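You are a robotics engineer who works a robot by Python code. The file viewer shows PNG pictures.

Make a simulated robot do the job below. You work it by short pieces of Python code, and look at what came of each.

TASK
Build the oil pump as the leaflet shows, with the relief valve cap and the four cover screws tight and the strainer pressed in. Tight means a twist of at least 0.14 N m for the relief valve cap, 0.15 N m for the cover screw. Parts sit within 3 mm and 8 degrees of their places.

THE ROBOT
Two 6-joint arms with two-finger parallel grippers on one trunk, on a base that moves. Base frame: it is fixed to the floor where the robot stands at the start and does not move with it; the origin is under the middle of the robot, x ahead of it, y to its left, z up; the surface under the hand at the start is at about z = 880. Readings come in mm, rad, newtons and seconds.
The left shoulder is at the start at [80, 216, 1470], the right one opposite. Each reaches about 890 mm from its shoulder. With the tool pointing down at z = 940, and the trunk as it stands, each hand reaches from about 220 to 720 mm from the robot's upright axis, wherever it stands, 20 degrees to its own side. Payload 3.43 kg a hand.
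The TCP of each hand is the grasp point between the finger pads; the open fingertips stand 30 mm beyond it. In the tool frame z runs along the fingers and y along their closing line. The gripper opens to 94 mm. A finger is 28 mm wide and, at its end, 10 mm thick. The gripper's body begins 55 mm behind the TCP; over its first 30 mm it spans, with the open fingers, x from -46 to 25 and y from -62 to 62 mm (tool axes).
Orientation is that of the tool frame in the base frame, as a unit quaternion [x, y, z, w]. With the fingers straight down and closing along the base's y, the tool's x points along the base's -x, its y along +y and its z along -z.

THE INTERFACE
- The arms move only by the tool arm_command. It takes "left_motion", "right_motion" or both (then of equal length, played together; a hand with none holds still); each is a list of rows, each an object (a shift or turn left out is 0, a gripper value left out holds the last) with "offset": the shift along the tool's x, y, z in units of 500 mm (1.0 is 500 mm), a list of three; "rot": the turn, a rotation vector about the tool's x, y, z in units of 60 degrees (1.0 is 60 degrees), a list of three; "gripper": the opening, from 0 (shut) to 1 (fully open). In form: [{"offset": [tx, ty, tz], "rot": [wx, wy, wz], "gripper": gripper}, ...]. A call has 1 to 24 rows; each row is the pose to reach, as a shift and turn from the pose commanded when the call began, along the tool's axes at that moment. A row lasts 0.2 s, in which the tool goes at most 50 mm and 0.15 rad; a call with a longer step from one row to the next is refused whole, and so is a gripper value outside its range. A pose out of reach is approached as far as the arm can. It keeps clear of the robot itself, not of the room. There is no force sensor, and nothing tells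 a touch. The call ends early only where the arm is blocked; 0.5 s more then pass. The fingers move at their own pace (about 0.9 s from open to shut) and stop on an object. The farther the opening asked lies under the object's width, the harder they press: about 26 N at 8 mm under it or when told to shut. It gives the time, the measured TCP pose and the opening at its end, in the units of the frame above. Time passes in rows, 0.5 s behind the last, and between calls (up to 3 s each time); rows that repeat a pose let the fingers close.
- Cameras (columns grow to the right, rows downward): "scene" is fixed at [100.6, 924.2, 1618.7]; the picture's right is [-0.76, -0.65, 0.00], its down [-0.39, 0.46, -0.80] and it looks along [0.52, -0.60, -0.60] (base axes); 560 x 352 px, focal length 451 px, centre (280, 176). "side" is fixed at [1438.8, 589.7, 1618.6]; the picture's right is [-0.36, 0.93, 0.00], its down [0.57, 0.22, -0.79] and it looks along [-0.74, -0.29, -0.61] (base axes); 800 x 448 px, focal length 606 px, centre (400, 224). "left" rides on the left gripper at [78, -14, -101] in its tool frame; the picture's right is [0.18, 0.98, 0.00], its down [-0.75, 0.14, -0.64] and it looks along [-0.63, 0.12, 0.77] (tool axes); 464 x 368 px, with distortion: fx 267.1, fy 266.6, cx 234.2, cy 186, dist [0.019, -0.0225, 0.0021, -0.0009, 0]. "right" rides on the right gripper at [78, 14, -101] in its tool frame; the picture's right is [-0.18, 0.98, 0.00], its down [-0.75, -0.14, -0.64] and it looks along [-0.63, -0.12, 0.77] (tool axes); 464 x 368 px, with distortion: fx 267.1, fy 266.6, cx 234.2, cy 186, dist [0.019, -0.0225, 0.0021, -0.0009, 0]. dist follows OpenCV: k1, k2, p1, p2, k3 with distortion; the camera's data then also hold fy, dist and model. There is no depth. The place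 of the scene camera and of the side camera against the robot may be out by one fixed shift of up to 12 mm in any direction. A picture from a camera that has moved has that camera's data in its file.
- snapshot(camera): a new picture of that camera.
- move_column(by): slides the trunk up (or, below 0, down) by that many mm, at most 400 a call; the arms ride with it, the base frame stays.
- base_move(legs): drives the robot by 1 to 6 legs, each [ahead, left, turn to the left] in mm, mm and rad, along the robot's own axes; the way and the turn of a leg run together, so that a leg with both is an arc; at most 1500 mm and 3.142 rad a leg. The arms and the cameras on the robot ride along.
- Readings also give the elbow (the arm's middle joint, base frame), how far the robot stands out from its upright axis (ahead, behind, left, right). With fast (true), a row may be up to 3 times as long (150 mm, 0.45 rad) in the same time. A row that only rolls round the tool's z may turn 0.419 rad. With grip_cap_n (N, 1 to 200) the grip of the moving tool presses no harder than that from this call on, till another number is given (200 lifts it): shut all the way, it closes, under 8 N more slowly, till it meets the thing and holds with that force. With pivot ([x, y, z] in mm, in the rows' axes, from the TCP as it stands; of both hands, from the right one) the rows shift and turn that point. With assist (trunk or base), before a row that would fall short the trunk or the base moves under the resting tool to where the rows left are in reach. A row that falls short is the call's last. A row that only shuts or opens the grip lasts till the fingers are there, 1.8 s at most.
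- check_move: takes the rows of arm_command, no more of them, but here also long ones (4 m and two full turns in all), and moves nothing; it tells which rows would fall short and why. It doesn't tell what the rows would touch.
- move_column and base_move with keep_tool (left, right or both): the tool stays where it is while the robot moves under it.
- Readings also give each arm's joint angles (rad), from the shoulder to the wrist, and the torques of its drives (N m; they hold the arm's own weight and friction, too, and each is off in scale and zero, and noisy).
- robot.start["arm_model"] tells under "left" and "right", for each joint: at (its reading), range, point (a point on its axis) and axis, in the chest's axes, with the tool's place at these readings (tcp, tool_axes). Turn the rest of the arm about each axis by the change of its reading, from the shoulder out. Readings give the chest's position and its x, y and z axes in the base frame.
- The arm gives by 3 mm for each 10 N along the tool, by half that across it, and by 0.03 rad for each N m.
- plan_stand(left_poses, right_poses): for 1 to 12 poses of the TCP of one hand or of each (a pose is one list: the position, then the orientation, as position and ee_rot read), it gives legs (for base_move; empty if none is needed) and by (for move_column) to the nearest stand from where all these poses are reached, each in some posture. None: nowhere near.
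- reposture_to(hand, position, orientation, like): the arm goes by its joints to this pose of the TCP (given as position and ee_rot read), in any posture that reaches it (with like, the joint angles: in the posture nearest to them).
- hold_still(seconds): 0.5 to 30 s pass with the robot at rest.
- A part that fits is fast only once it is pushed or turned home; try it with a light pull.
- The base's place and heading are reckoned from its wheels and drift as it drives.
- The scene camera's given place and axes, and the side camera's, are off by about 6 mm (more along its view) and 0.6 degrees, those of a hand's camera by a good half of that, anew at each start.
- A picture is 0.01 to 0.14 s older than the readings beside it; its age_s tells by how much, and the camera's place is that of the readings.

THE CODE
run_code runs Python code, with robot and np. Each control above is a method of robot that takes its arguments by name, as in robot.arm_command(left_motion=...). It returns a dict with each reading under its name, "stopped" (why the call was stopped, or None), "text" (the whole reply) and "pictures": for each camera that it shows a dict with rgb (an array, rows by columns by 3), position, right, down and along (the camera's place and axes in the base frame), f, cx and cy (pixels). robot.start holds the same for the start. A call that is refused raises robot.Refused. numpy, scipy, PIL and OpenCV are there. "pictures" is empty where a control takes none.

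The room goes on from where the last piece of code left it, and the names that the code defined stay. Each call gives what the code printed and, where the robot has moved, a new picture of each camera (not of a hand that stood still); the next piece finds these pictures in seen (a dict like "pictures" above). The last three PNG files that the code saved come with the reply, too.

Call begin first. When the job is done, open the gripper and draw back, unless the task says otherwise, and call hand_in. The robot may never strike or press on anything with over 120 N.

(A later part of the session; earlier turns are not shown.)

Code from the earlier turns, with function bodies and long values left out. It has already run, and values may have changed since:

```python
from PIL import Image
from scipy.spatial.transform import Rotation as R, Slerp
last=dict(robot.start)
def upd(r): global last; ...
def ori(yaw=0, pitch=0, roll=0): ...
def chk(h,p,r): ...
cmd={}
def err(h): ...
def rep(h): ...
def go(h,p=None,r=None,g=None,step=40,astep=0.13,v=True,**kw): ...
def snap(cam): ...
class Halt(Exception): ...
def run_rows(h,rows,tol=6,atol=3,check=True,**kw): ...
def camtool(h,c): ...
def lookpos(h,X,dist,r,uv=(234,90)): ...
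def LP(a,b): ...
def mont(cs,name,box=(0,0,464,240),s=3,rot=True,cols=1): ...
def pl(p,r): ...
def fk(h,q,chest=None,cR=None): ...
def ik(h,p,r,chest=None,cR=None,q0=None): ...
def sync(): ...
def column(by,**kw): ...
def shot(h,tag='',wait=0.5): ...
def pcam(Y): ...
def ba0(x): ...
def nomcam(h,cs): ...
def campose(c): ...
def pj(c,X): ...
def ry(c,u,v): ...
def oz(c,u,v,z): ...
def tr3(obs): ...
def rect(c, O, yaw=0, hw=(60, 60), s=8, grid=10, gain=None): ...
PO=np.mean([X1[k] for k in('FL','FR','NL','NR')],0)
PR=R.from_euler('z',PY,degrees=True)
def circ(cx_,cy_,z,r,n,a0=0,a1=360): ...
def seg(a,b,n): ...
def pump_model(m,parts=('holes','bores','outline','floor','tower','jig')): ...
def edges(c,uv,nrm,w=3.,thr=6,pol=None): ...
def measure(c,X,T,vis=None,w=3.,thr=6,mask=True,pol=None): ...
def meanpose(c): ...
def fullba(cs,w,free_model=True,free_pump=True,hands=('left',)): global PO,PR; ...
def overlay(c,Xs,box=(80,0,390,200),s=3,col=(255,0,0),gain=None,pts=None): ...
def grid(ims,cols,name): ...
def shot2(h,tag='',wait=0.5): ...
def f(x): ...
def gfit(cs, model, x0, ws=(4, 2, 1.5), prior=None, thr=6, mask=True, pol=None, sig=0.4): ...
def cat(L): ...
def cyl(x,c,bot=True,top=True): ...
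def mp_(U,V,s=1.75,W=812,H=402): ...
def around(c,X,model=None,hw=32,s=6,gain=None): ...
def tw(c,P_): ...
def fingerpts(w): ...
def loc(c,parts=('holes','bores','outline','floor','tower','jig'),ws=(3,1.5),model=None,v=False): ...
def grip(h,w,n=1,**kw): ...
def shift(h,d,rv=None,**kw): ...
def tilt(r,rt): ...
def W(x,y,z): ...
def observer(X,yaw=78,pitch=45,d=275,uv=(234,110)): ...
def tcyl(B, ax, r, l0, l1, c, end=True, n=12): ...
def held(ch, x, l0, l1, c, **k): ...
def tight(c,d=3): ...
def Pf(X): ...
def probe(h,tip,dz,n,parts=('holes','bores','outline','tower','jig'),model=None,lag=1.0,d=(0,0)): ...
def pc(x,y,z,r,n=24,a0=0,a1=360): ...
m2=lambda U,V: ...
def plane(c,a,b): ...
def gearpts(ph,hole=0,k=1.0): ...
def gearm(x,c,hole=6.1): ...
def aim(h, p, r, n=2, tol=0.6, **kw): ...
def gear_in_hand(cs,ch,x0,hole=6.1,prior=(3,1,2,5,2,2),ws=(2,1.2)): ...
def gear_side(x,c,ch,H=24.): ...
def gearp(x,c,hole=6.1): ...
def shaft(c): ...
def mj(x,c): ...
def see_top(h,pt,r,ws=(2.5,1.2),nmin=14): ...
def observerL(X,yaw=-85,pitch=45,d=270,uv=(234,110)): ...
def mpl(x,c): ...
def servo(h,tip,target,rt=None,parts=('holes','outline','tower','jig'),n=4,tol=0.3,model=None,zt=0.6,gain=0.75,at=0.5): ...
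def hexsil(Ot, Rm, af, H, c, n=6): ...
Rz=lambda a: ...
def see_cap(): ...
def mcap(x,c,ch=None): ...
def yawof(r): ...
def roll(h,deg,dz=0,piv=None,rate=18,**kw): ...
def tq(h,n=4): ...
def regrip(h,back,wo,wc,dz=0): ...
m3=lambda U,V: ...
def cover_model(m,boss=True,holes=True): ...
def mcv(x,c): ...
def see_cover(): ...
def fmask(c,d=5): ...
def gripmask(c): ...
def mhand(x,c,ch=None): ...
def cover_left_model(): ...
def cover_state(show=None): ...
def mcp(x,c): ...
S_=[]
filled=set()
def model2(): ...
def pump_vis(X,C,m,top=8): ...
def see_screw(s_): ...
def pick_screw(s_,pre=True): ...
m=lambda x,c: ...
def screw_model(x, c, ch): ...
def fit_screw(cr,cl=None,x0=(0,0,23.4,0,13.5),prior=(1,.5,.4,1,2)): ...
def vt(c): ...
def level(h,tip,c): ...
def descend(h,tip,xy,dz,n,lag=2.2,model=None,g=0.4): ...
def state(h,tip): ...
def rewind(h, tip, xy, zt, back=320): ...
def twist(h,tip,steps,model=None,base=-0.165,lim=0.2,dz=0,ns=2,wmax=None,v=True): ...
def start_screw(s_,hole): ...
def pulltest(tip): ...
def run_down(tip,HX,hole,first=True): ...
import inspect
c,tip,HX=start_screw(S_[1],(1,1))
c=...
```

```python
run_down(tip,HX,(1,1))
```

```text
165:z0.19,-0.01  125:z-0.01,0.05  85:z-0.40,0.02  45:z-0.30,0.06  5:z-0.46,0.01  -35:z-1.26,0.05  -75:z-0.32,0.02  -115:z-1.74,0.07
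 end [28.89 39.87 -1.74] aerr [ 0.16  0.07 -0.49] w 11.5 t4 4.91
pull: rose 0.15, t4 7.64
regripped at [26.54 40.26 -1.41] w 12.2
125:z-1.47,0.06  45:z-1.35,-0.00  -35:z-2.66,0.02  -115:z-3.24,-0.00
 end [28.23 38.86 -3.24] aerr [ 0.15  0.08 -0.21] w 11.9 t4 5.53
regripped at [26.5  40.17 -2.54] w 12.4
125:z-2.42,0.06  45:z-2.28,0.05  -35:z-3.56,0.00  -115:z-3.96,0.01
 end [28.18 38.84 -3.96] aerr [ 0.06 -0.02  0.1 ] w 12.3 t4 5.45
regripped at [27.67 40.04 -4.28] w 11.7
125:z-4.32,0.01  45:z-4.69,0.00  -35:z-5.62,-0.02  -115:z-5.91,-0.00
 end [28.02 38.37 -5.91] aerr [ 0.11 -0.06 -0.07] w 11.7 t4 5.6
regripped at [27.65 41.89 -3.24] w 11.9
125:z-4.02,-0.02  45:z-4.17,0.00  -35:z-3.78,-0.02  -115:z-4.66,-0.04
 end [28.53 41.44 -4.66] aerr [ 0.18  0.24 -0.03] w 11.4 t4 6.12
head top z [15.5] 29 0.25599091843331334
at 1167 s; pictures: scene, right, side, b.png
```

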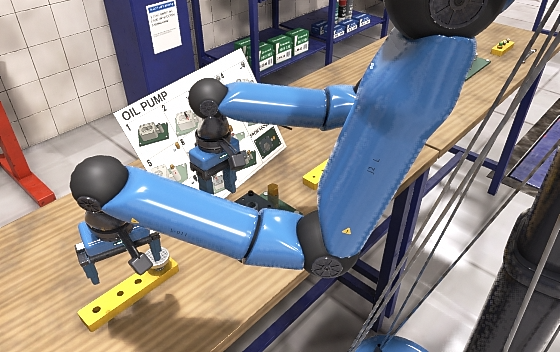

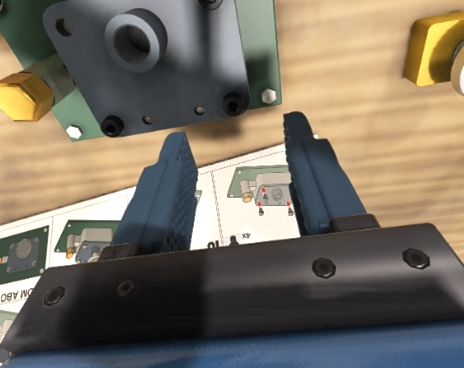

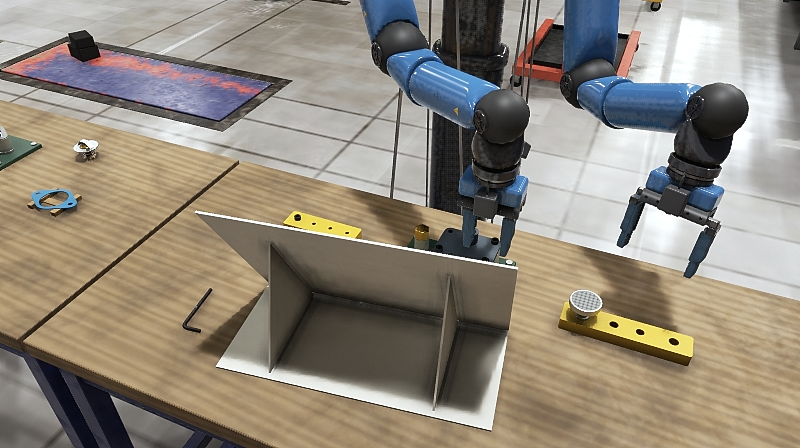

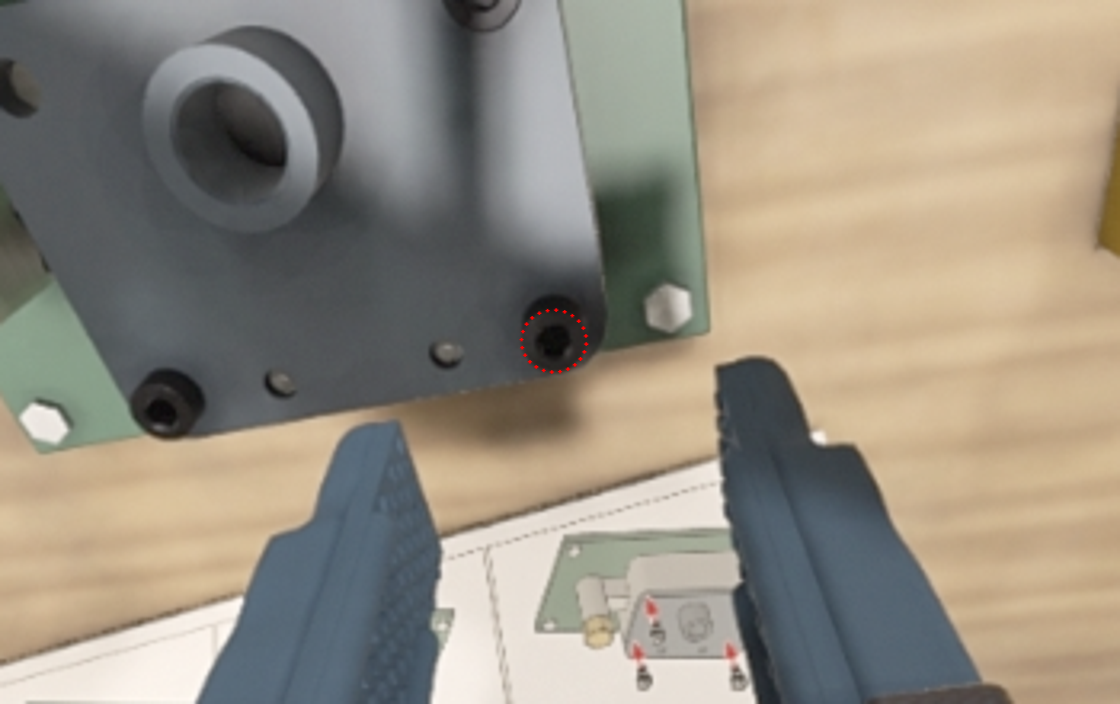

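```python
go('right',W(20,20,95),ori(-2.1),v=False)
c,tip,HX=start_screw(S_[0],(-1,-1))
```

```text
right at [635.6  59.7 996. ] err [ 4.87  0.96 -4.  ] aerr [ 0.34 -0.01 -0.18] w 23.5 q [0.091, -0.106, 0.0, 2.004, 0.007, -1.895, 0.058] t 1171.3
Traceback (most recent call last):
  File "code91", line 6, in start_screw
    c,c1,t=pick_screw(s_)
           ~~~~~~~~~~^^^^
  File "code84", line 4, in pick_screw
    go('right',[s_[0]-2,s_[1]-2,1000],ori(-2),g=24/94,v=False);go('right',[s_[0]-2,s_[1]-2,950],ori(-2),step=15,v=False)
    ~~^^^^^^^^^^^^^^^^^^^^^^^^^^^^^^^^^^^^^^^^^^^^^^^^^^^^^^^^
  File "code4", line 32, in go
    res=run_rows(h,path_rows(p0,r0,[(p,r,g)],step,astep),**kw)
  File "code5", line 20, in run_rows
    rep(h); raise Halt('large error')
            ^^^^^^^^^^^^^^^^^^^^^^^^^
Halt: large error
at 1171 s; pictures: scene, right, side
```

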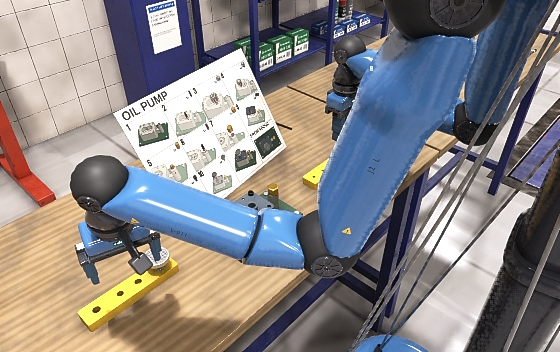

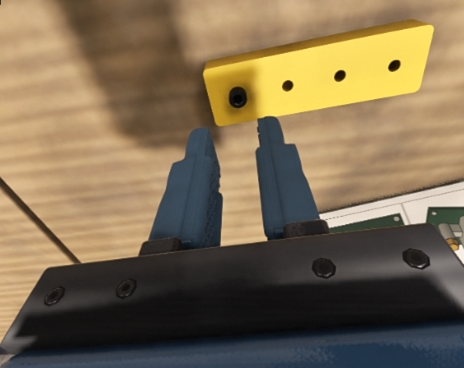

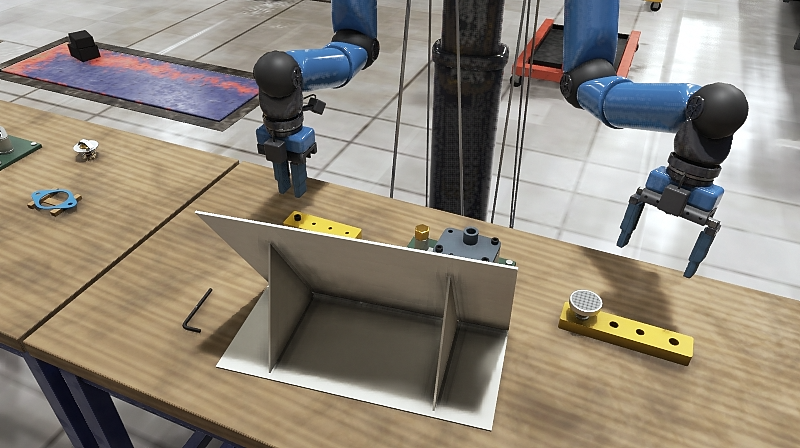

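```python
upd(robot.hold_still(seconds=1));rep('right');rep('left');print(last['text'])
```

```text
right at [635.6  59.8 996. ] err [ 4.87  1.06 -4.  ] aerr [ 0.34 -0.01 -0.18] w 23.5 q [0.089, -0.105, 0.0, 2.004, 0.005, -1.895, 0.059] t 1172.3
left at [ 641.7  699.9 1039.8] err [ 1.7 -0.1 -0.2] aerr [-0.26 -0.01 -0.13] w 93.9 q [0.538, 0.143, 0.0, 1.836, 0.23, -1.831, -0.92] t 1172.3
time_s: 1172.3
left_position: [641.7, 699.9, 1039.8]
left_ee_rot: [0.173, 0.976, -0.025, 0.129]
left_width: 93.9
left_joint angles: [0.538, 0.143, 0.0, 1.836, 0.23, -1.831, -0.92]
left_joint torques: [-0.76, 10.76, -0.14, 6.47, 0.24, 0.09, 0.04]
left_elbow: [345.5, 535.9, 1146.0]
right_position: [635.6, 59.8, 996.0]
right_ee_rot: [0.019, 1.0, 0.003, 0.0]
right_width: 23.5
right_joint angles: [0.089, -0.105, 0.0, 2.004, 0.005, -1.895, 0.059]
right_joint torques: [-0.32, 5.92, -0.44, 5.22, 0.07, -0.08, -0.08]
right_elbow: [318.1, 53.4, 1136.3]
trunk travel left (down, up): [-833.0, 7.0]
robot x, y, heading: [221.7, 257.4, 0.115]
stands out: [510.0, 408.0, 473.0, 351.0]
chest position: [220.1, 258.7, 1499.5]
chest axes: [[0.9941, 0.1083, -0.0001], [-0.1083, 0.9941, 0.0], [0.0001, 0.0, 1.0]]
at 1172 s; pictures: scene, side
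```

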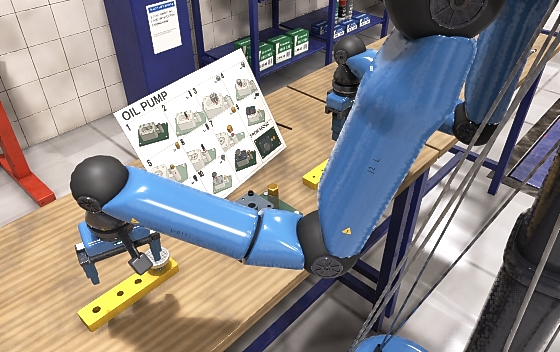

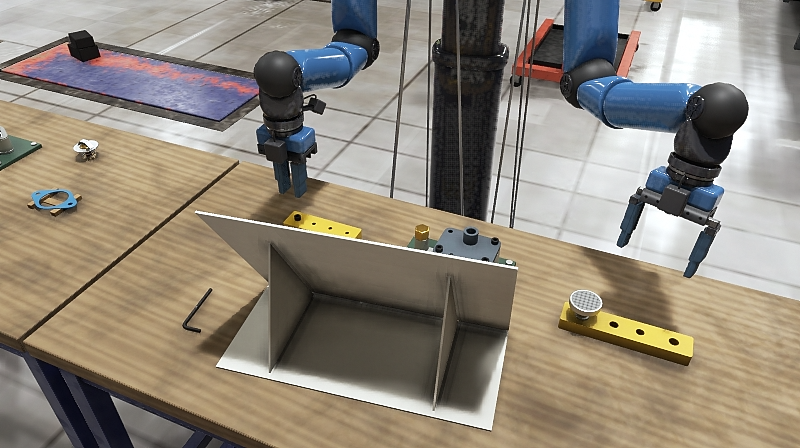

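```python
sync();rep('right')
src=inspect.getsource(start_screw).replace("def start_screw(s_,hole):\n    go('right',[640,220,1030],ori(-2),g=24/94,v=False)\n","def start_screw2(s_,hole):\n")
exec(src)
c,tip,HX=start_screw2(S_[0],(-1,-1))
```

```text
right at [635.6  59.8 996. ] err [0. 0. 0.] aerr [0. 0. 0.] w 23.5 q [0.089, -0.105, 0.0, 2.004, 0.005, -1.895, 0.059] t 1172.3
head top in tool [-4.74  2.12 41.86] world [632.62  60.69] 42 0.08 tool z 951.87
head top in tool [-0.75  0.24 28.49] world [633.54  60.66] 42 0.2 tool z 938.5
head top in tool [-0.58  0.27 24.09] world [633.66  61.28] 41 0.29 tool z 934.09
head top in tool [-0.4   0.25 23.79] world [633.67  61.36] 41 0.31 tool z 933.79
17.1 11.7
screw in hand [ 0.34 -0.17 23.26 -0.05 13.16] 33 0.08
tip [ 0.32 -0.17 44.42]
 tip [-32.89 -40.83  49.74] tilt [-0. -0. -0.]
 tip [-29.34 -39.9   19.93] tilt [-0. -0. -0.]
 tip [-29.33 -39.91  19.97] tilt [-0. -0. -0.]
 tip [-29.63 -40.23  10.78] tilt [-0. -0. -0.]
 tip [-29.4  -41.45  11.08] tilt [-0. -0. -0.]
 tip [-29.09 -41.26  10.79] tilt [-0. -0. -0.]
tilt [-0.1   0.12  0.  ]
 tip [-28.84 -41.16   8.98] lag -0.32 tilt [-0.07  0.09] w 11.6 t4 5.56
 tip [-29.41 -41.7    7.62] lag -0.19 tilt [-0.11  0.1 ] w 11.6 t4 5.4
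 tip [-29.17 -41.6    6.38] lag 0.08 tilt [-0.08  0.13] w 11.6 t4 5.22
 tip [-28.75 -40.59   5.38] lag 0.58 tilt [-0.09  0.12] w 11.6 t4 5.59
 tip [-29.4  -41.11   3.99] lag 0.68 tilt [-0.12  0.14] w 11.6 t4 5.2
 tip [-29.   -40.85   2.29] lag 0.49 tilt [-0.13  0.12] w 11.6 t4 5.76
 tip [-29.02 -41.03   1.03] lag 0.73 tilt [-0.14  0.18] w 11.7 t4 5.57
 tip [-29.35 -41.22  -0.61] lag 0.59 tilt [-0.12  0.19] w 11.7 t4 5.32
 tip [-29.34 -41.23  -0.6 ] lag 2.09 tilt [-0.14  0.2 ] w 11.7 t4 4.28
 tip [-29.28 -41.21  -0.66] lag 3.54 tilt [-0.08  0.01] w 11.7 t4 3.86
at 1204 s; pictures: scene, right, side
```

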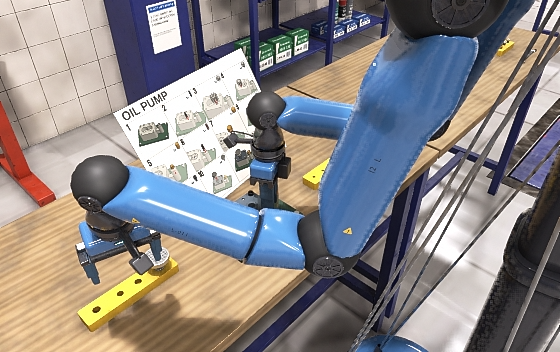

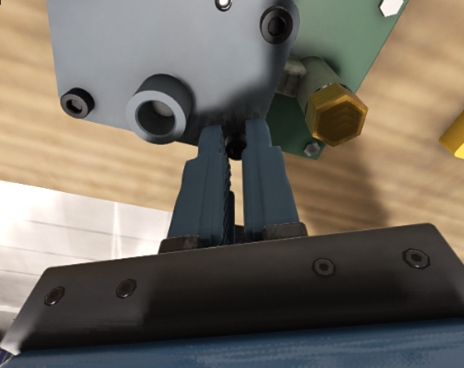

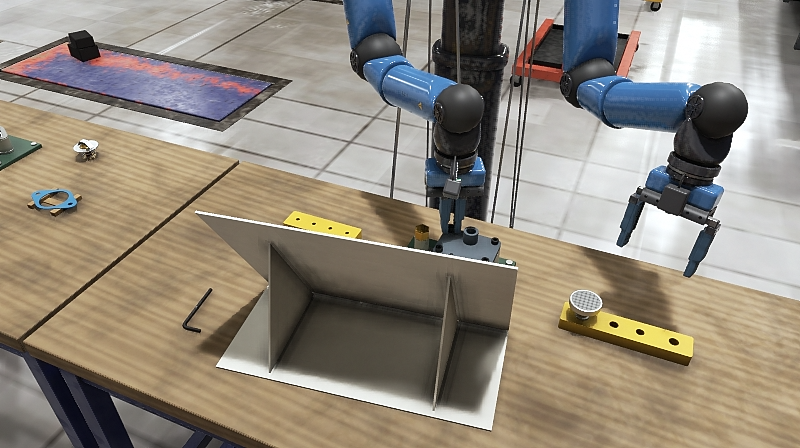

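```python
shift('right',[0,0,1.0],v=False,tol=12)
run_down(tip,HX,(-1,-1))
```

```text
164:z-0.82,0.07  124:z-0.78,0.05  84:z-1.39,0.07  44:z-1.26,-0.02  4:z-1.48,0.05  -36:z-1.38,0.04  -76:z-1.95,0.07  -116:z-1.86,0.01
 end [-29.18 -41.35  -1.86] aerr [-0.24 -0.07  0.22] w 11.7 t4 4.25
pull: rose 0.11, t4 6.92
regripped at [-28.9  -40.91  -0.87] w 12.2
124:z-0.99,-0.04  44:z-1.33,0.01  -36:z-1.68,0.02  -116:z-1.82,0.02
 end [-29.08 -40.83  -1.82] aerr [ 0.09  0.3  -0.17] w 11.8 t4 5.62
regripped at [-29.45 -41.28  -0.95] w 12.2
124:z-1.11,-0.01  44:z-1.47,0.02  -36:z-1.56,0.05  -116:z-1.84,-0.00
 end [-29.12 -41.24  -1.84] aerr [ 0.18 -0.19  0.1 ] w 12.2 t4 5.02
regripped at [-29.05 -40.98  -3.07] w 11.6
124:z-3.27,0.01  44:z-3.50,0.01  -36:z-3.58,-0.04  -116:z-3.82,0.01
 end [-29.17 -40.96  -3.82] aerr [-0.23  0.18 -0.14] w 11.6 t4 6.27
regripped at [-28.43 -40.82  -4.52] w 11.9
124:z-4.65,0.01  44:z-4.70,0.02  -36:z-4.36,0.03  -116:z-3.93,0.05
 end [-28.77 -39.94  -3.93] aerr [0.2  0.28 0.18] w 11.7 t4 5.12
head top z [18.05] 32 0.2405364180290162
at 1312 s; pictures: scene, right, side, b.png
```

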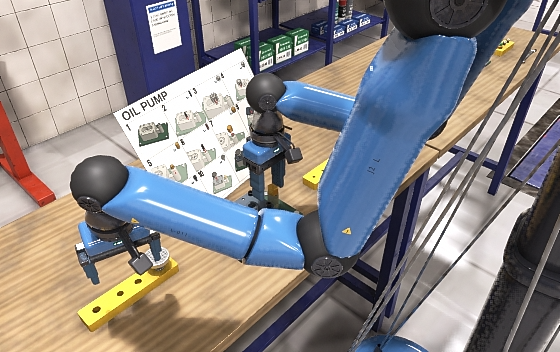

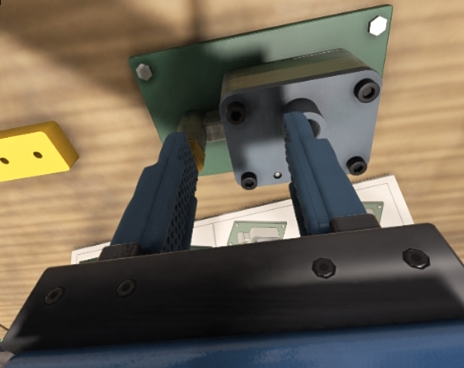

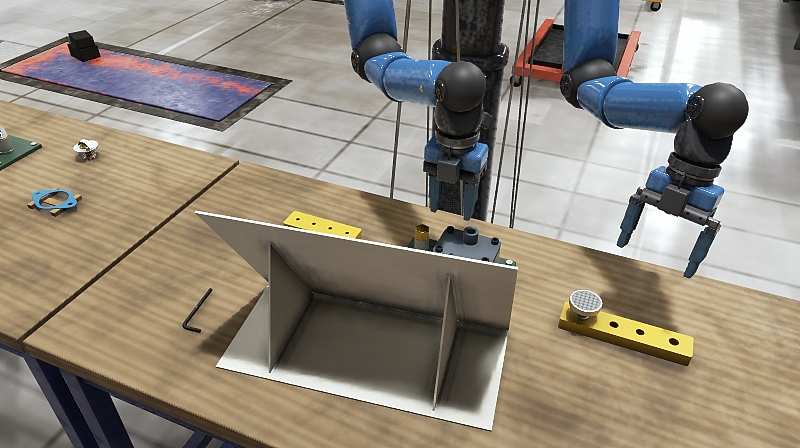

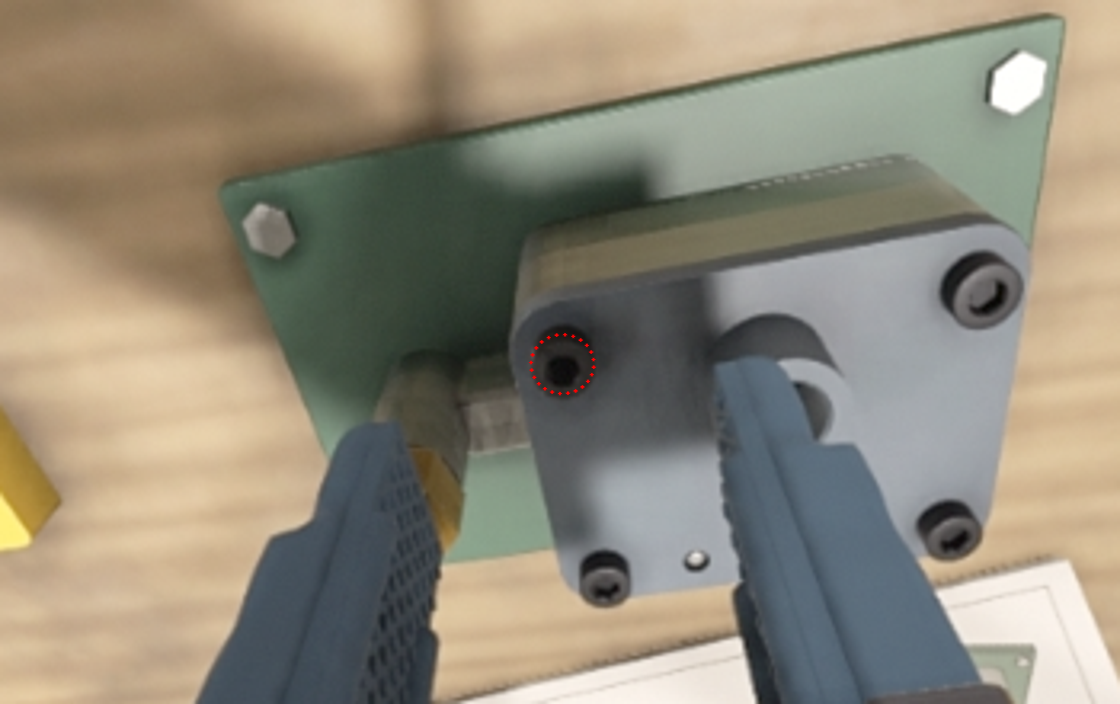

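```python
def heads(cs,v=True):
    out={}
    for hole in [(1,1),(1,-1),(-1,1),(-1,-1)]:
        HXh=np.array([29*hole[0],41*hole[1]])
        try:
            x,n,e=gfit(cs,lambda x,k:cyl([*W(HXh[0]+x[1],HXh[1]+x[2],0)[:2],6.3,PO[2]+x[0],PO[2]+x[0]-7.5],k),[16.5,0,0],ws=(2,1),prior=(5,.3,.3))
            print(hole,x,n,round(e,2));out[hole]=x
        except Exception as ex: print(hole,ex)
    return out
c0=shot2('right','heads');loc(c0,model=model2(),v=True);heads([c0])
go('right',W(-24,-41,100),v=False)
go('right',W(-29,-130,100),ori(45),v=False)
```

```text
loc n 110 d [ 0.47  0.34 -0.09  0.2  -0.09 -0.08] sd [0.14 0.11 0.11] med 0.41
(1, 1) [17.07  0.09 -0.65] 20 0.12
(1, -1) [17.02  0.09 -0.06] 45 0.08
(-1, 1) [18.39 -0.02 -1.19] 45 0.09
(-1, -1) [16.65  0.62  0.07] 37 0.11
at 1315 s; pictures: scene, right, side
```

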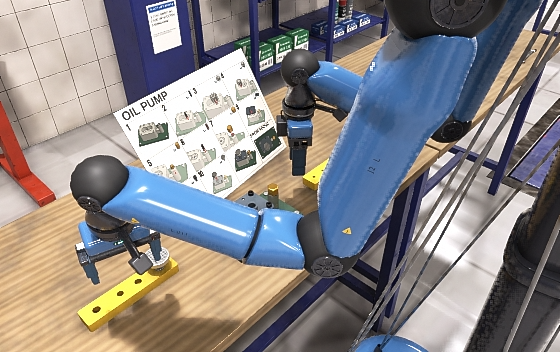

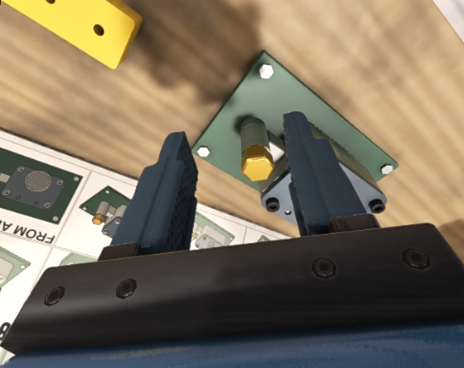

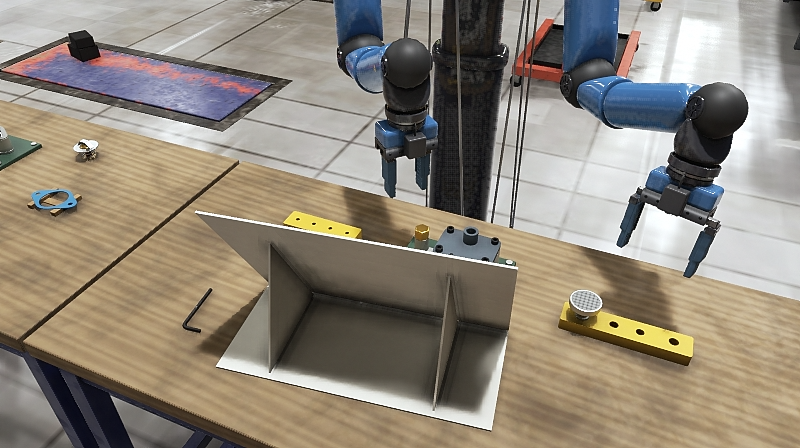

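```python
for yaw,pit,d in [(50,40,215),(45,45,220),(60,45,230)]:
    p,r=observer(W(-29,-41,12),yaw,pit,d,uv=(234,95))
    print(yaw,pit,Pf(p),[Pf(p+r.apply([sx*14,sy*57,30])) for sx in(1,-1) for sy in (1,-1)]);print(chk('right',p,r))
```

```text
50 40 [-72.14 -92.96  90.98] [array([-111.86,  -51.19,   58.99]), array([ -21.91, -121.23,   59.  ]), array([-98.68, -34.26,  76.98]), array([  -8.73, -104.3 ,   76.99])]
every row is in reach
45 45 [-84.37 -96.95  86.84] [array([-118.42,  -49.87,   55.72]), array([ -34.91, -127.47,   55.73]), array([-104.94,  -35.36,   75.51]), array([ -21.43, -112.97,   75.52])]
every row is in reach
60 45 [ -72.86 -117.09   90.94] [array([-117.94,  -80.43,   59.82]), array([ -17.19, -133.78,   59.82]), array([-108.67,  -62.93,   79.61]), array([  -7.92, -116.27,   79.62])]
every row is in reach
at 1315 s; pictures: scene, side
```

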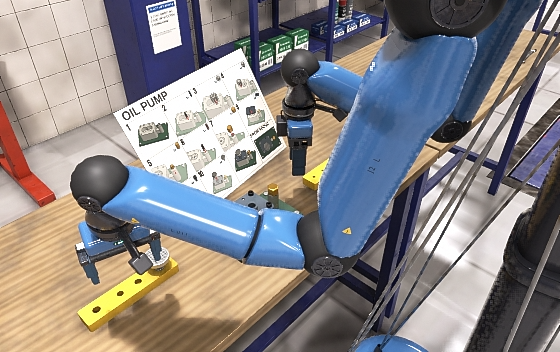

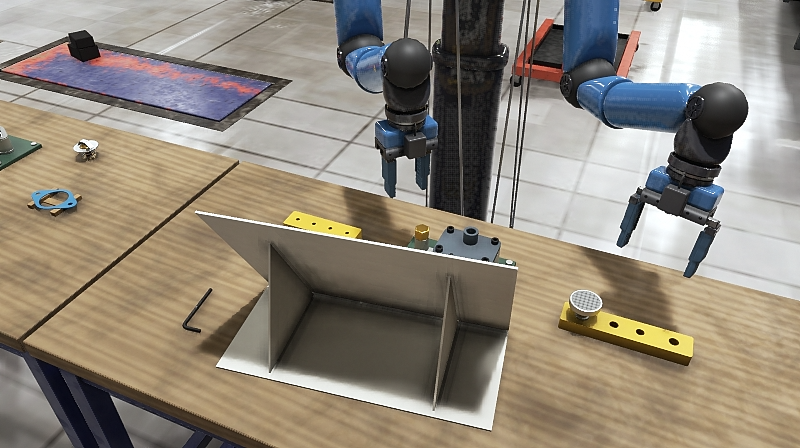

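```python
p,r=observer(W(-29,-41,12),45,45,205,uv=(225,135));print(Pf(p),[Pf(p+r.apply([sx*14,sy*57,30])).round() for sx in(1,-1) for sy in (1,-1)])
go('right',p+[0,0,45],r,g=1,v=False);go('right',p,r,v=False,step=15)
c1=shot2('right','heads');fmask(c1,3);loc(c1,model=model2(),v=True);hh=heads([c1]);heads([c0,c1])
pts=np.vstack([pc(29*a,41*b,15.8,6.3)[0] for a in(1,-1) for b in (1,-1)])
grid([overlay(c1,np.zeros((0,3)),(180,90,380,230),5.5,gain=.7),overlay(c1,pts,(180,90,380,230),5.5,gain=.7)],1,'a1.png')
```

```text
[-88.45 -86.    54.95] [array([-122.,  -39.,   24.]), array([ -39., -117.,   24.]), array([-109.,  -24.,   44.]), array([ -26., -102.,   44.])]
loc n 199 d [-0.31 -0.43 -0.38 -0.16  0.21 -0.58] sd [0.11 0.12 0.11] med 0.51
(1, 1) [16.31 -0.1   0.1 ] 16 0.14
(1, -1) [15.48  0.15 -0.23] 45 0.08
(-1, 1) [15.75  0.07  0.02] 45 0.09
(-1, -1) [15.61  0.05 -0.  ] 45 0.06
(1, 1) [16.23  0.68 -0.28] 33 0.13
(1, -1) [15.45  0.94 -0.04] 87 0.23
(-1, 1) [15.73  1.06 -0.02] 87 0.28
(-1, -1) [15.44  0.68  0.36] 80 0.18
at 1318 s; pictures: scene, right, side, a1.png
```

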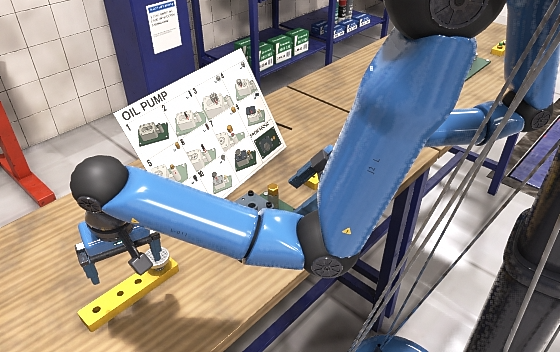

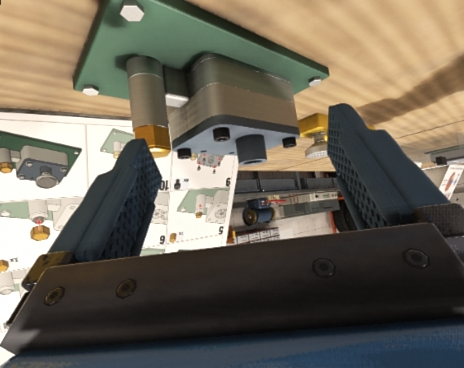

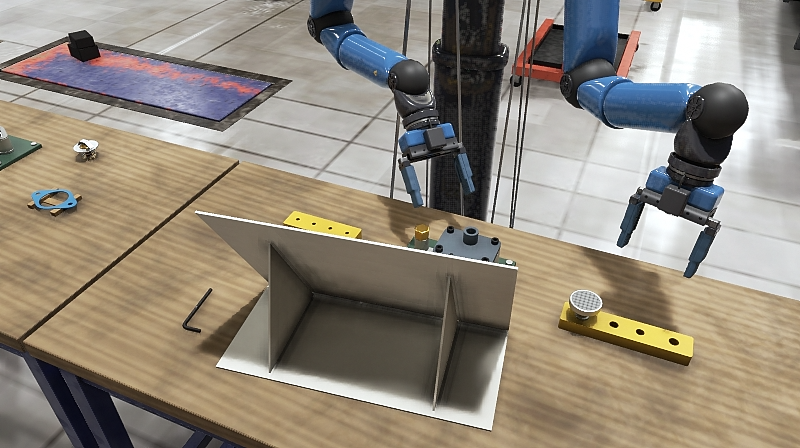

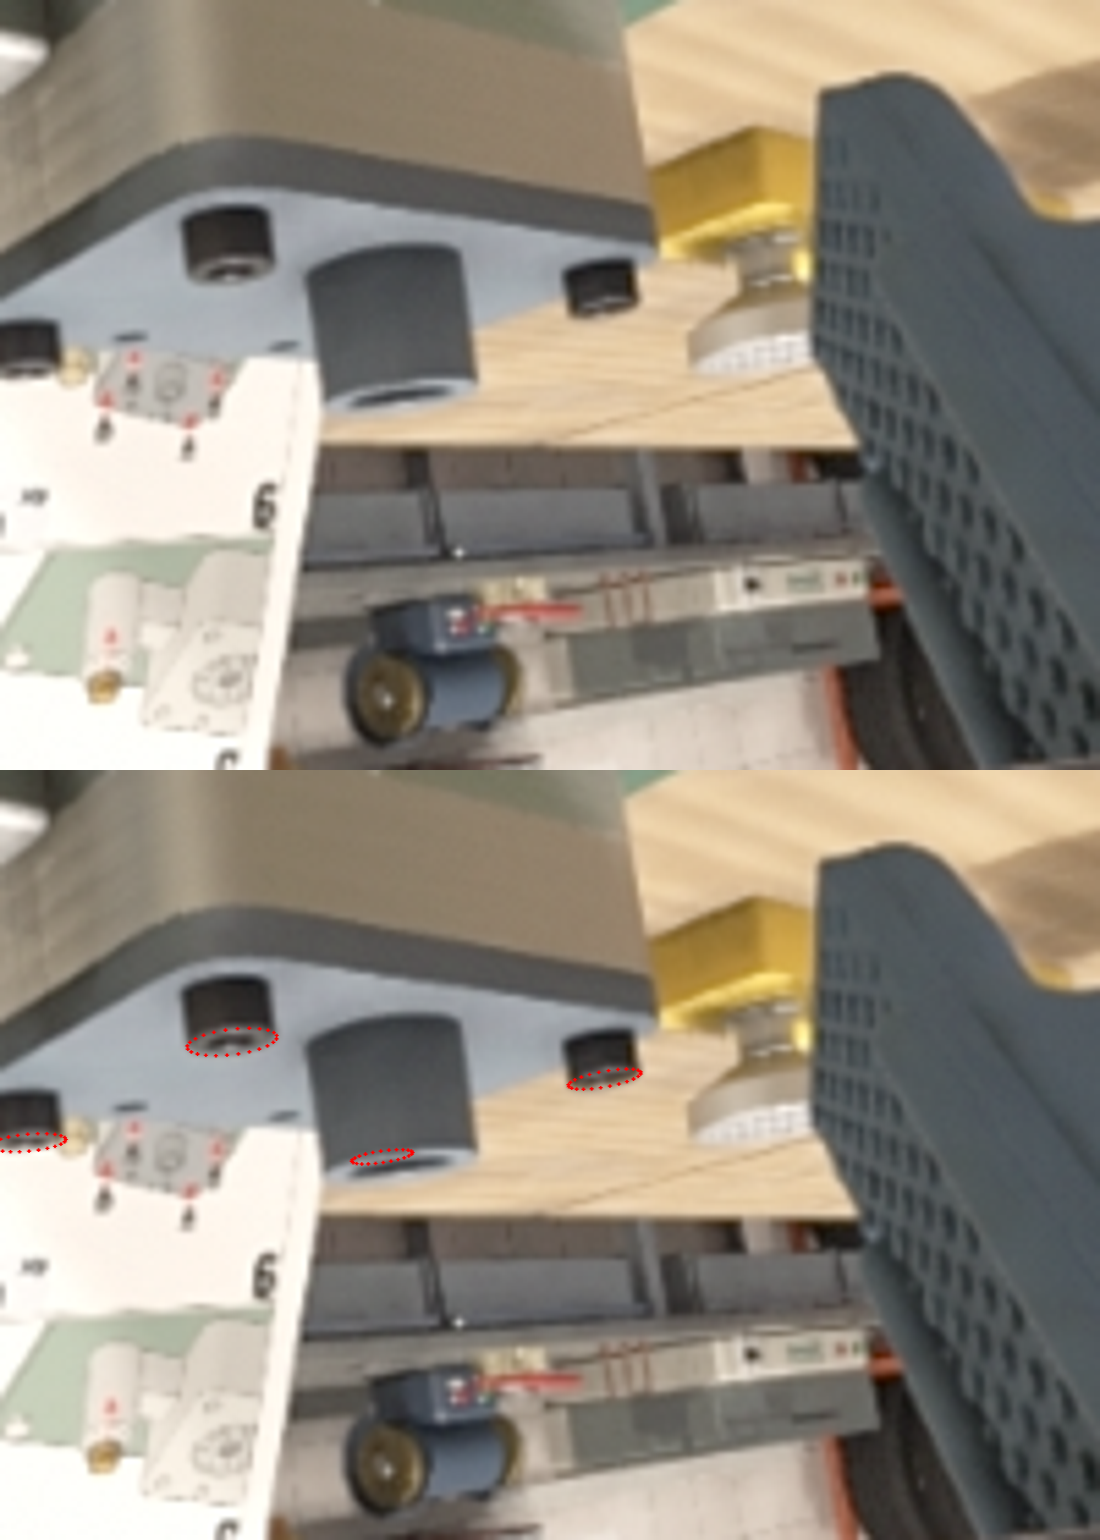

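```python
p,r=cmd['right'];go('right',p+[0,0,45],r,v=False)
go('right',[640,220,1030],ori(0),g=30/94,v=False)
go('right',[680,0,1020],ori(0),v=False)
go('right',[850,0,1000],ori(3),g=70/94)
k1=shot2('right','key')
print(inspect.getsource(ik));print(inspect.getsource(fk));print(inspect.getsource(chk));print(robot.start['arm_model']['right'])
```

```text
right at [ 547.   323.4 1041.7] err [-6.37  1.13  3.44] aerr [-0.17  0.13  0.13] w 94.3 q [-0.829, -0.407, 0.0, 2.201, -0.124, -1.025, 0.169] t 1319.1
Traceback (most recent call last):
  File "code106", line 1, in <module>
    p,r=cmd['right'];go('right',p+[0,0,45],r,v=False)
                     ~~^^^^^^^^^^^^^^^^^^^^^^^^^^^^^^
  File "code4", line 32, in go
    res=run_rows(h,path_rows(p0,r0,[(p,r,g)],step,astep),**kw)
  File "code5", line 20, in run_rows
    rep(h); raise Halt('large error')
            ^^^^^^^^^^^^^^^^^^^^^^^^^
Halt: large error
at 1319 s; pictures: scene, right, side
```

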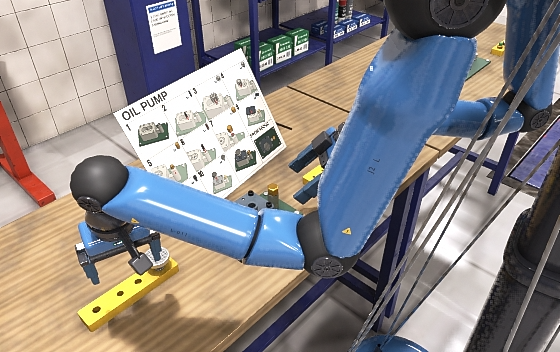

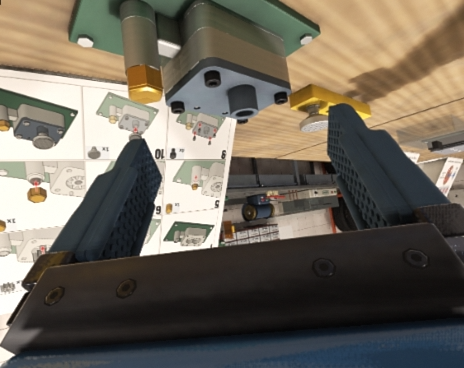

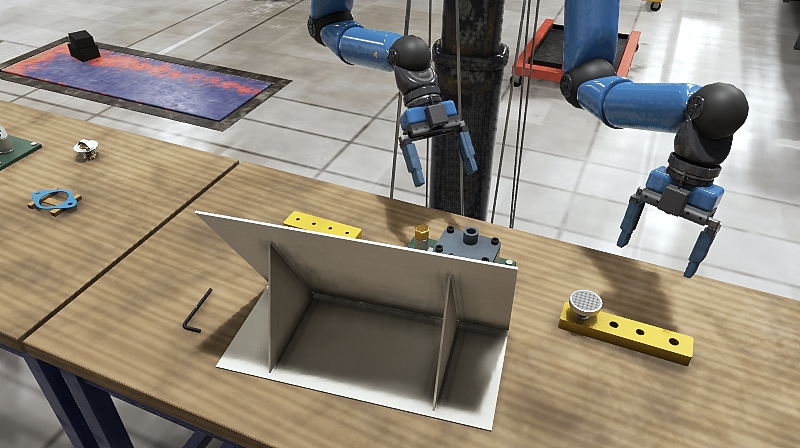

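```python
run_rows.__defaults__=(10,3,True)
go('right',[640,220,1030],ori(0),g=30/94)
go('right',[680,0,1020],ori(0))
go('right',[850,0,1000],ori(3),g=70/94)
k1=shot2('right','key')
print(robot.start['arm_model']['right'])
```

```text
right at [ 637.3  220.5 1032.4] err [-2.7  0.5  2.4] aerr [ 0.   -0.11 -0.11] w 29.5 q [-0.382, 0.038, 0.0, 1.965, 0.0, -2.002, 0.49] t 1321.4
right at [ 677.     1.8 1025.1] err [-3.   1.8  5.1] aerr [ 0.11 -0.11  0.  ] w 29.5 q [0.253, 0.04, 0.0, 1.936, 0.002, -1.972, -0.145] t 1323.1
right at [ 849.3    0.9 1003.7] err [-0.7  0.9  3.7] aerr [-0.    0.11  0.09] w 69.6 q [0.206, 0.513, 0.0, 1.196, 0.0, -1.712, -0.15] t 1324.7
{'at': [-0.41975, 0.29863, 0.0, 1.61181, 0.0, -1.91026, 0.41975], 'range': [[-1.8675, 1.8675], [-1.15192, 2.16421], [0.0, 0.0], [0.03491, 2.56563], [-2.86234, 2.86234], [-2.00713, 2.00713], [-3.00197, 3.00197]], 'point': [[79.7, -215.7, 102.1], [79.7, -215.7, 0.2], [108.9, -202.7, -103.7], [209.4, -157.8, -335.3], [308.2, -113.8, -336.3], [494.1, -30.8, -264.3], [494.1, -30.8, -334.3]], 'axis': [[0.0002, 0.0001, -1.0], [0.4076, -0.9132, 0.0], [0.0, 0.0, 0.0], [0.4076, -0.9132, 0.0], [0.861, 0.3843, 0.3333], [0.4076, -0.9132, 0.0001], [0.0002, 0.0, -1.0]], 'slides': [False, False, False, False, False, False, False], 'tcp': [494.2, -30.8, -469.3], 'tool_axes': [[-1.0, 0.0, -0.0002], [0.0, 1.0, 0.0], [0.0002, 0.0, -1.0]]}
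at 1325 s; pictures: scene, right, side
```

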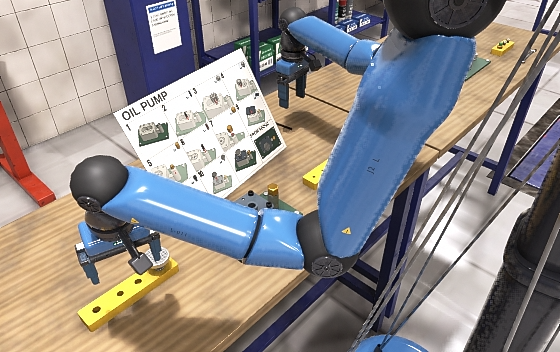

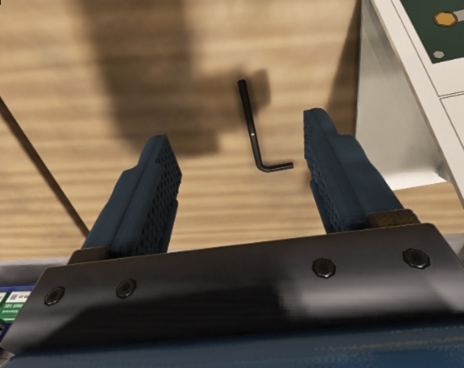

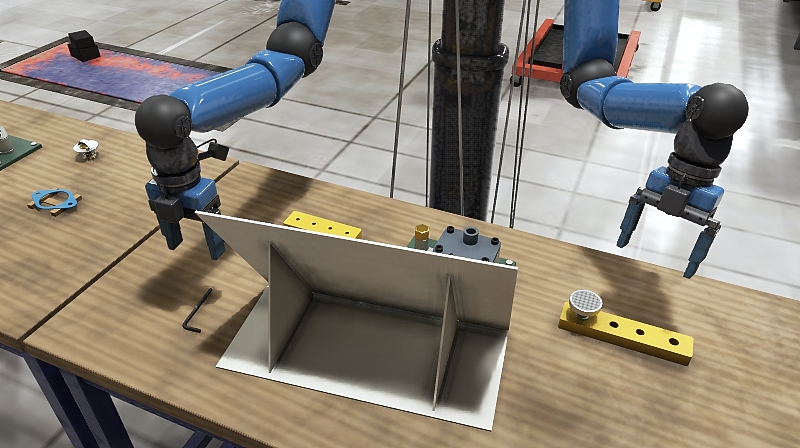

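```python
print(chk('right',[862,5,909],ori(6)));print(ik('right',np.array([862,5,909]),ori(6)))
print([oz(k1,u,v,883).round(1) for u,v in [(242,81),(261,168),(292,165)]])
go('right',[875,5,955],ori(3),step=15);k2=shot2('right','key')
go('right',[905,-5,975],ori(40),step=15);k3=shot2('right','key')
grid([overlay(k,np.zeros((0,3)),(180,0,360,200),4,gain=.6) for k in (k2,k3)],2,'a1.png')
```

```text
every row is in reach
(array([ 0.2 ,  0.62,  0.7 ,  0.  , -1.33, -0.2 ]), np.float64(2.352843982425783e-13))
[array([846.3,   6.7, 883. ]), array([934. ,  15.8, 883. ]), array([934.4,  46.6, 883. ])]
right at [872.8   5.9 959.4] err [-2.2  0.9  4.4] aerr [0.   0.   0.09] w 69.6 q [0.194, 0.611, 0.0, 0.888, -0.002, -1.503, -0.138] t 1326.4
right at [902.7  -4.7 977. ] err [-2.3  0.3  2. ] aerr [-0.08  0.22  0.5 ] w 69.6 q [0.206, 0.74, 0.0, 0.71, -0.002, -1.456, -0.803] t 1328.2
at 1329 s; pictures: scene, right, side, a1.png
```

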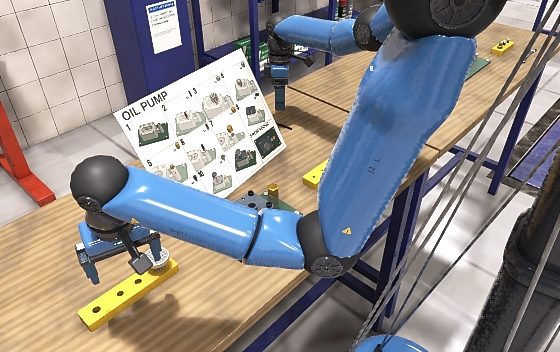

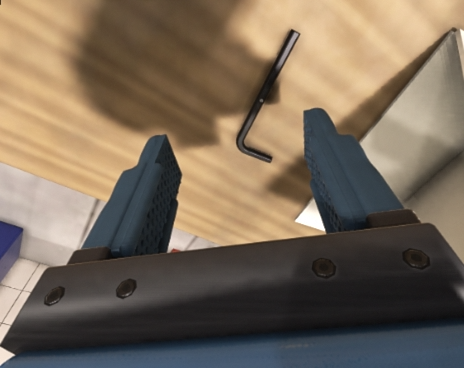

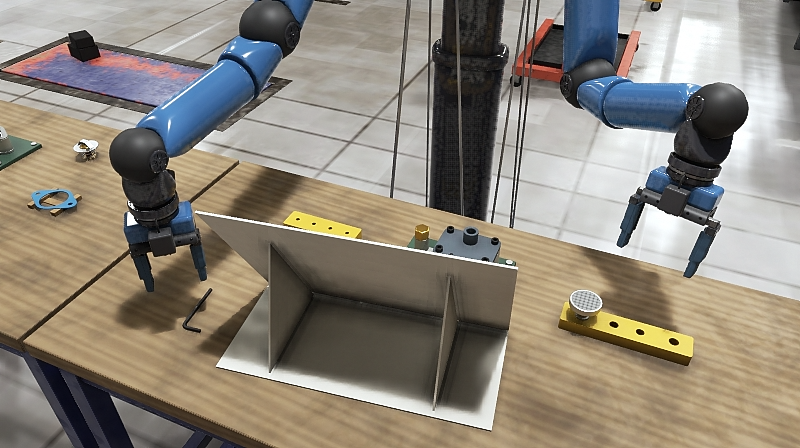

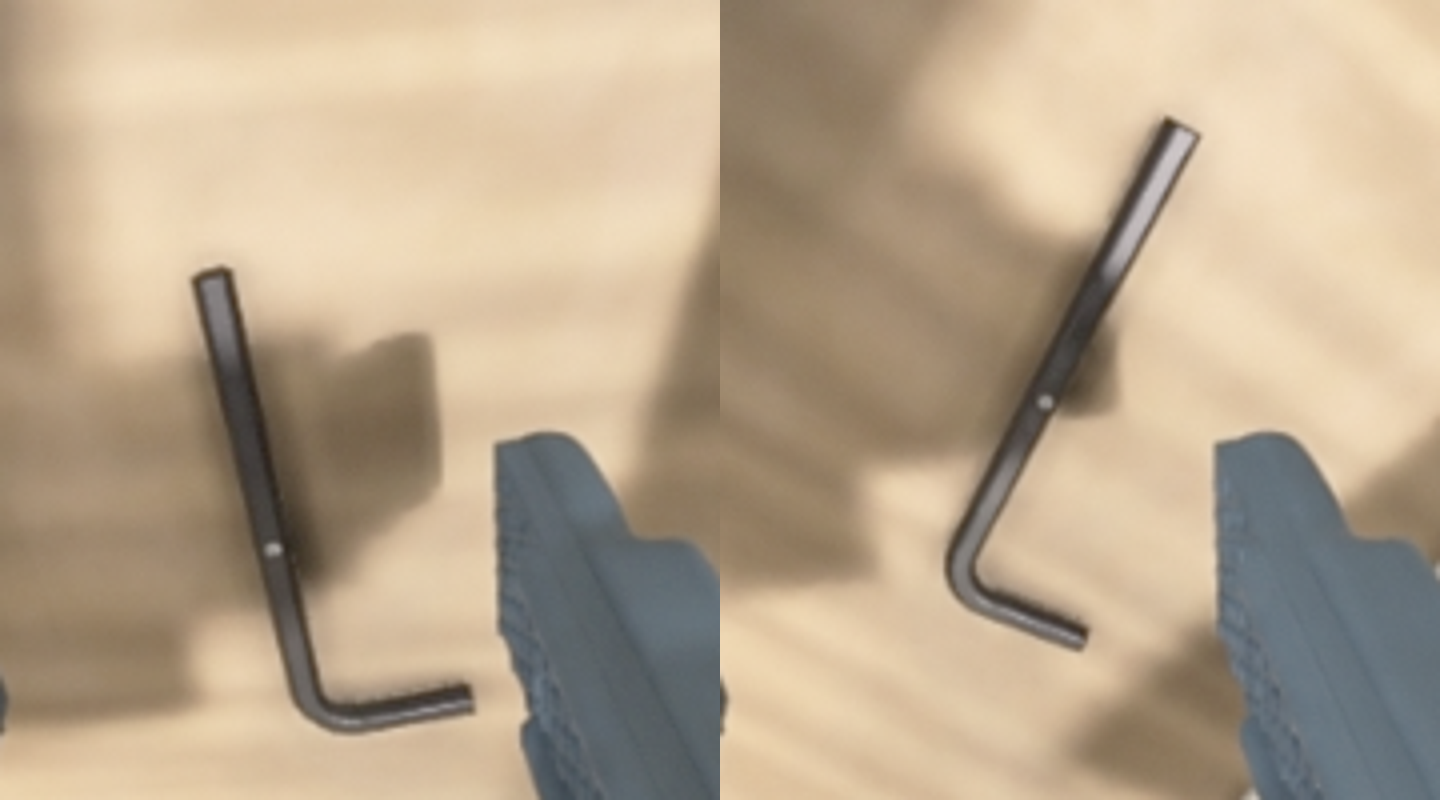

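```python
def prism_sil(O,ax,u,v,rc,s0,s1,C,end=True,ds=2.0):
    V=[O+rc*(np.cos(a)*u+np.sin(a)*v) for a in np.radians(np.arange(6)*60)]
    N=[np.cos(a)*u+np.sin(a)*v for a in np.radians(np.arange(6)*60+30)]
    vis=[np.dot(N[i],C-V[i])>0 for i in range(6)];return V,vis
def key_pts(Ko,Kr,dim,C,vis0=None,l0=12,l1=None,s0=12,ends=(True,True)):
    Ll,Ls,AF=dim;rc=AF/np.sqrt(3);el,es,n=Kr.as_matrix().T;L=[];out=[]
    for k,(ax,u,Le,a0,nn) in enumerate([(el,es,Ll,l0,30),(es,el,Ls,s0,10)]):
        V,vis=prism_sil(Ko,ax,u,n,rc,0,0,C);ev=np.dot(ax,C-(Ko+ax*Le))>0
        if vis0 is not None: vis,ev=vis0[k]
        out.append((vis,ev))
        for i in range(6):
            if vis[i]!=vis[i-1]: L.append(seg(V[i]+ax*a0,V[i]+ax*((Le-1) if (k or l1 is None) else l1),nn))
            if ends[k] and vis[i]!=ev:
                A=V[i]+ax*Le;B=V[(i+1)%6]+ax*Le;L.append(seg(A+(B-A)*.25,A+(B-A)*.75,2))
    return cat(L),out
def keyfit(cs,Ko,Kr,dim,free=(1,1,1,1,1,1,0,0,0),ws=(4,2,1.2),prior=None,frame=None,**kw):
    # frame(c)->(p,r): frame in which Ko,Kr are given (None: world)
    fr=frame or (lambda c:(np.zeros(3),R.identity()))
    idx=np.nonzero(free)[0]
    def un(x):
        d=np.zeros(9);d[idx]=x;return Ko+d[:3],Kr*R.from_rotvec(np.radians(d[3:6])),np.array(dim)+d[6:]
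    V0={}
    for c in cs:
        p,r=fr(c);V0[id(c)]=key_pts(p+r.apply(Ko),r*Kr,dim,campose(c)[0],**kw)[1]
    def m(x,c):
        o,rr,dm=un(x);p,r=fr(c);return key_pts(p+r.apply(o),r*rr,dm,campose(c)[0],V0[id(c)],**kw)[0]
    x,n,e=gfit(cs,m,np.zeros(len(idx)),ws=ws,prior=None if prior is None else np.array(prior)[idx])
    print('keyfit',x,n,round(e,2));return (*un(x),lambda c:m(x,c)[0])
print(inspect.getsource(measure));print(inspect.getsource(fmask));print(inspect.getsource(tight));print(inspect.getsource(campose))
for k in (k1,k2,k3):fmask(k,3)
Ko0=np.array([934,15.6,883.]);Kr0=ori(5.8);KD=np.array([89,32,5.5])
Ko0,Kr0,KD,mm=keyfit([k1,k2,k3],Ko0,Kr0,KD,free=(1,1,1,0,0,1,1,1,1),ws=(5,3,2,1.2));print(Ko0,yawof(Kr0),KD)
grid([overlay(k,mm(k),(200,10,330,200),4,gain=.6) for k in (k1,k2,k3)],3,'a1.png')
```

```text
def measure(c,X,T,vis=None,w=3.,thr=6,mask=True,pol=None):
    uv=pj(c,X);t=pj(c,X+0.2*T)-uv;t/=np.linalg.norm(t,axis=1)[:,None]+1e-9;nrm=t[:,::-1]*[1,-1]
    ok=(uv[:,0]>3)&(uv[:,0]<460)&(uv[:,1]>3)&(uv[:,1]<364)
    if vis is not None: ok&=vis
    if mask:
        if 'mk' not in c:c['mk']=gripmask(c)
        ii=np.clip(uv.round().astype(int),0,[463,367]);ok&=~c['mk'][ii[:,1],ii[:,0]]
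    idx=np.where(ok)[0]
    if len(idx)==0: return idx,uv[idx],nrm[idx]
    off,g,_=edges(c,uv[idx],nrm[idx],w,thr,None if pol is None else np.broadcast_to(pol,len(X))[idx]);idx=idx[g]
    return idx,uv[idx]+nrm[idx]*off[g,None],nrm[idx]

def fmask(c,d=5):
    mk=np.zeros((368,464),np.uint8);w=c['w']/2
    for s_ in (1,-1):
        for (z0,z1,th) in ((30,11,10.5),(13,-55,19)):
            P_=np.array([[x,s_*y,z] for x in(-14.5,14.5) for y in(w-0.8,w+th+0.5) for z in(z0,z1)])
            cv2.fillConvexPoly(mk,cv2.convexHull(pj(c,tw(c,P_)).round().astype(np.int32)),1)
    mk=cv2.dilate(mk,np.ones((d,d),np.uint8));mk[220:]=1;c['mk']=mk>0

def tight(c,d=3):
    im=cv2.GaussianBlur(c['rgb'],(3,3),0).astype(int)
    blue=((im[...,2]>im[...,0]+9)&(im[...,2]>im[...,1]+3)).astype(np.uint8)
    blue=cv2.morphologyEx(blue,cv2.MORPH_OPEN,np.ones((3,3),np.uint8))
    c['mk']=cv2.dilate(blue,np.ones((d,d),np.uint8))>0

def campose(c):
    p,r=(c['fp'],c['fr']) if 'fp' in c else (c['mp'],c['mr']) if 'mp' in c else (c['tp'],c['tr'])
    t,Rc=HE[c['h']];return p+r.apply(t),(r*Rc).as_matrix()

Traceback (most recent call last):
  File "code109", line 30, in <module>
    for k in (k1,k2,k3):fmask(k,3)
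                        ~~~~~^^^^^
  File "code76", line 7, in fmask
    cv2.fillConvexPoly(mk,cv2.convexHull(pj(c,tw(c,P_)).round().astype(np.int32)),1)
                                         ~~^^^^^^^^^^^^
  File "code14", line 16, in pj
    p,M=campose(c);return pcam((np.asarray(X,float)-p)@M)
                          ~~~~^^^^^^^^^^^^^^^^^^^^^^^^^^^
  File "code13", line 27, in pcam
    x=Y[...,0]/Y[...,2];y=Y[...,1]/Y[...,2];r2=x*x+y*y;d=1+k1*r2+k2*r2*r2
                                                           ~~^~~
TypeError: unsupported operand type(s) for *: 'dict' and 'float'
at 1329 s; pictures: none, as the robot has not moved
```

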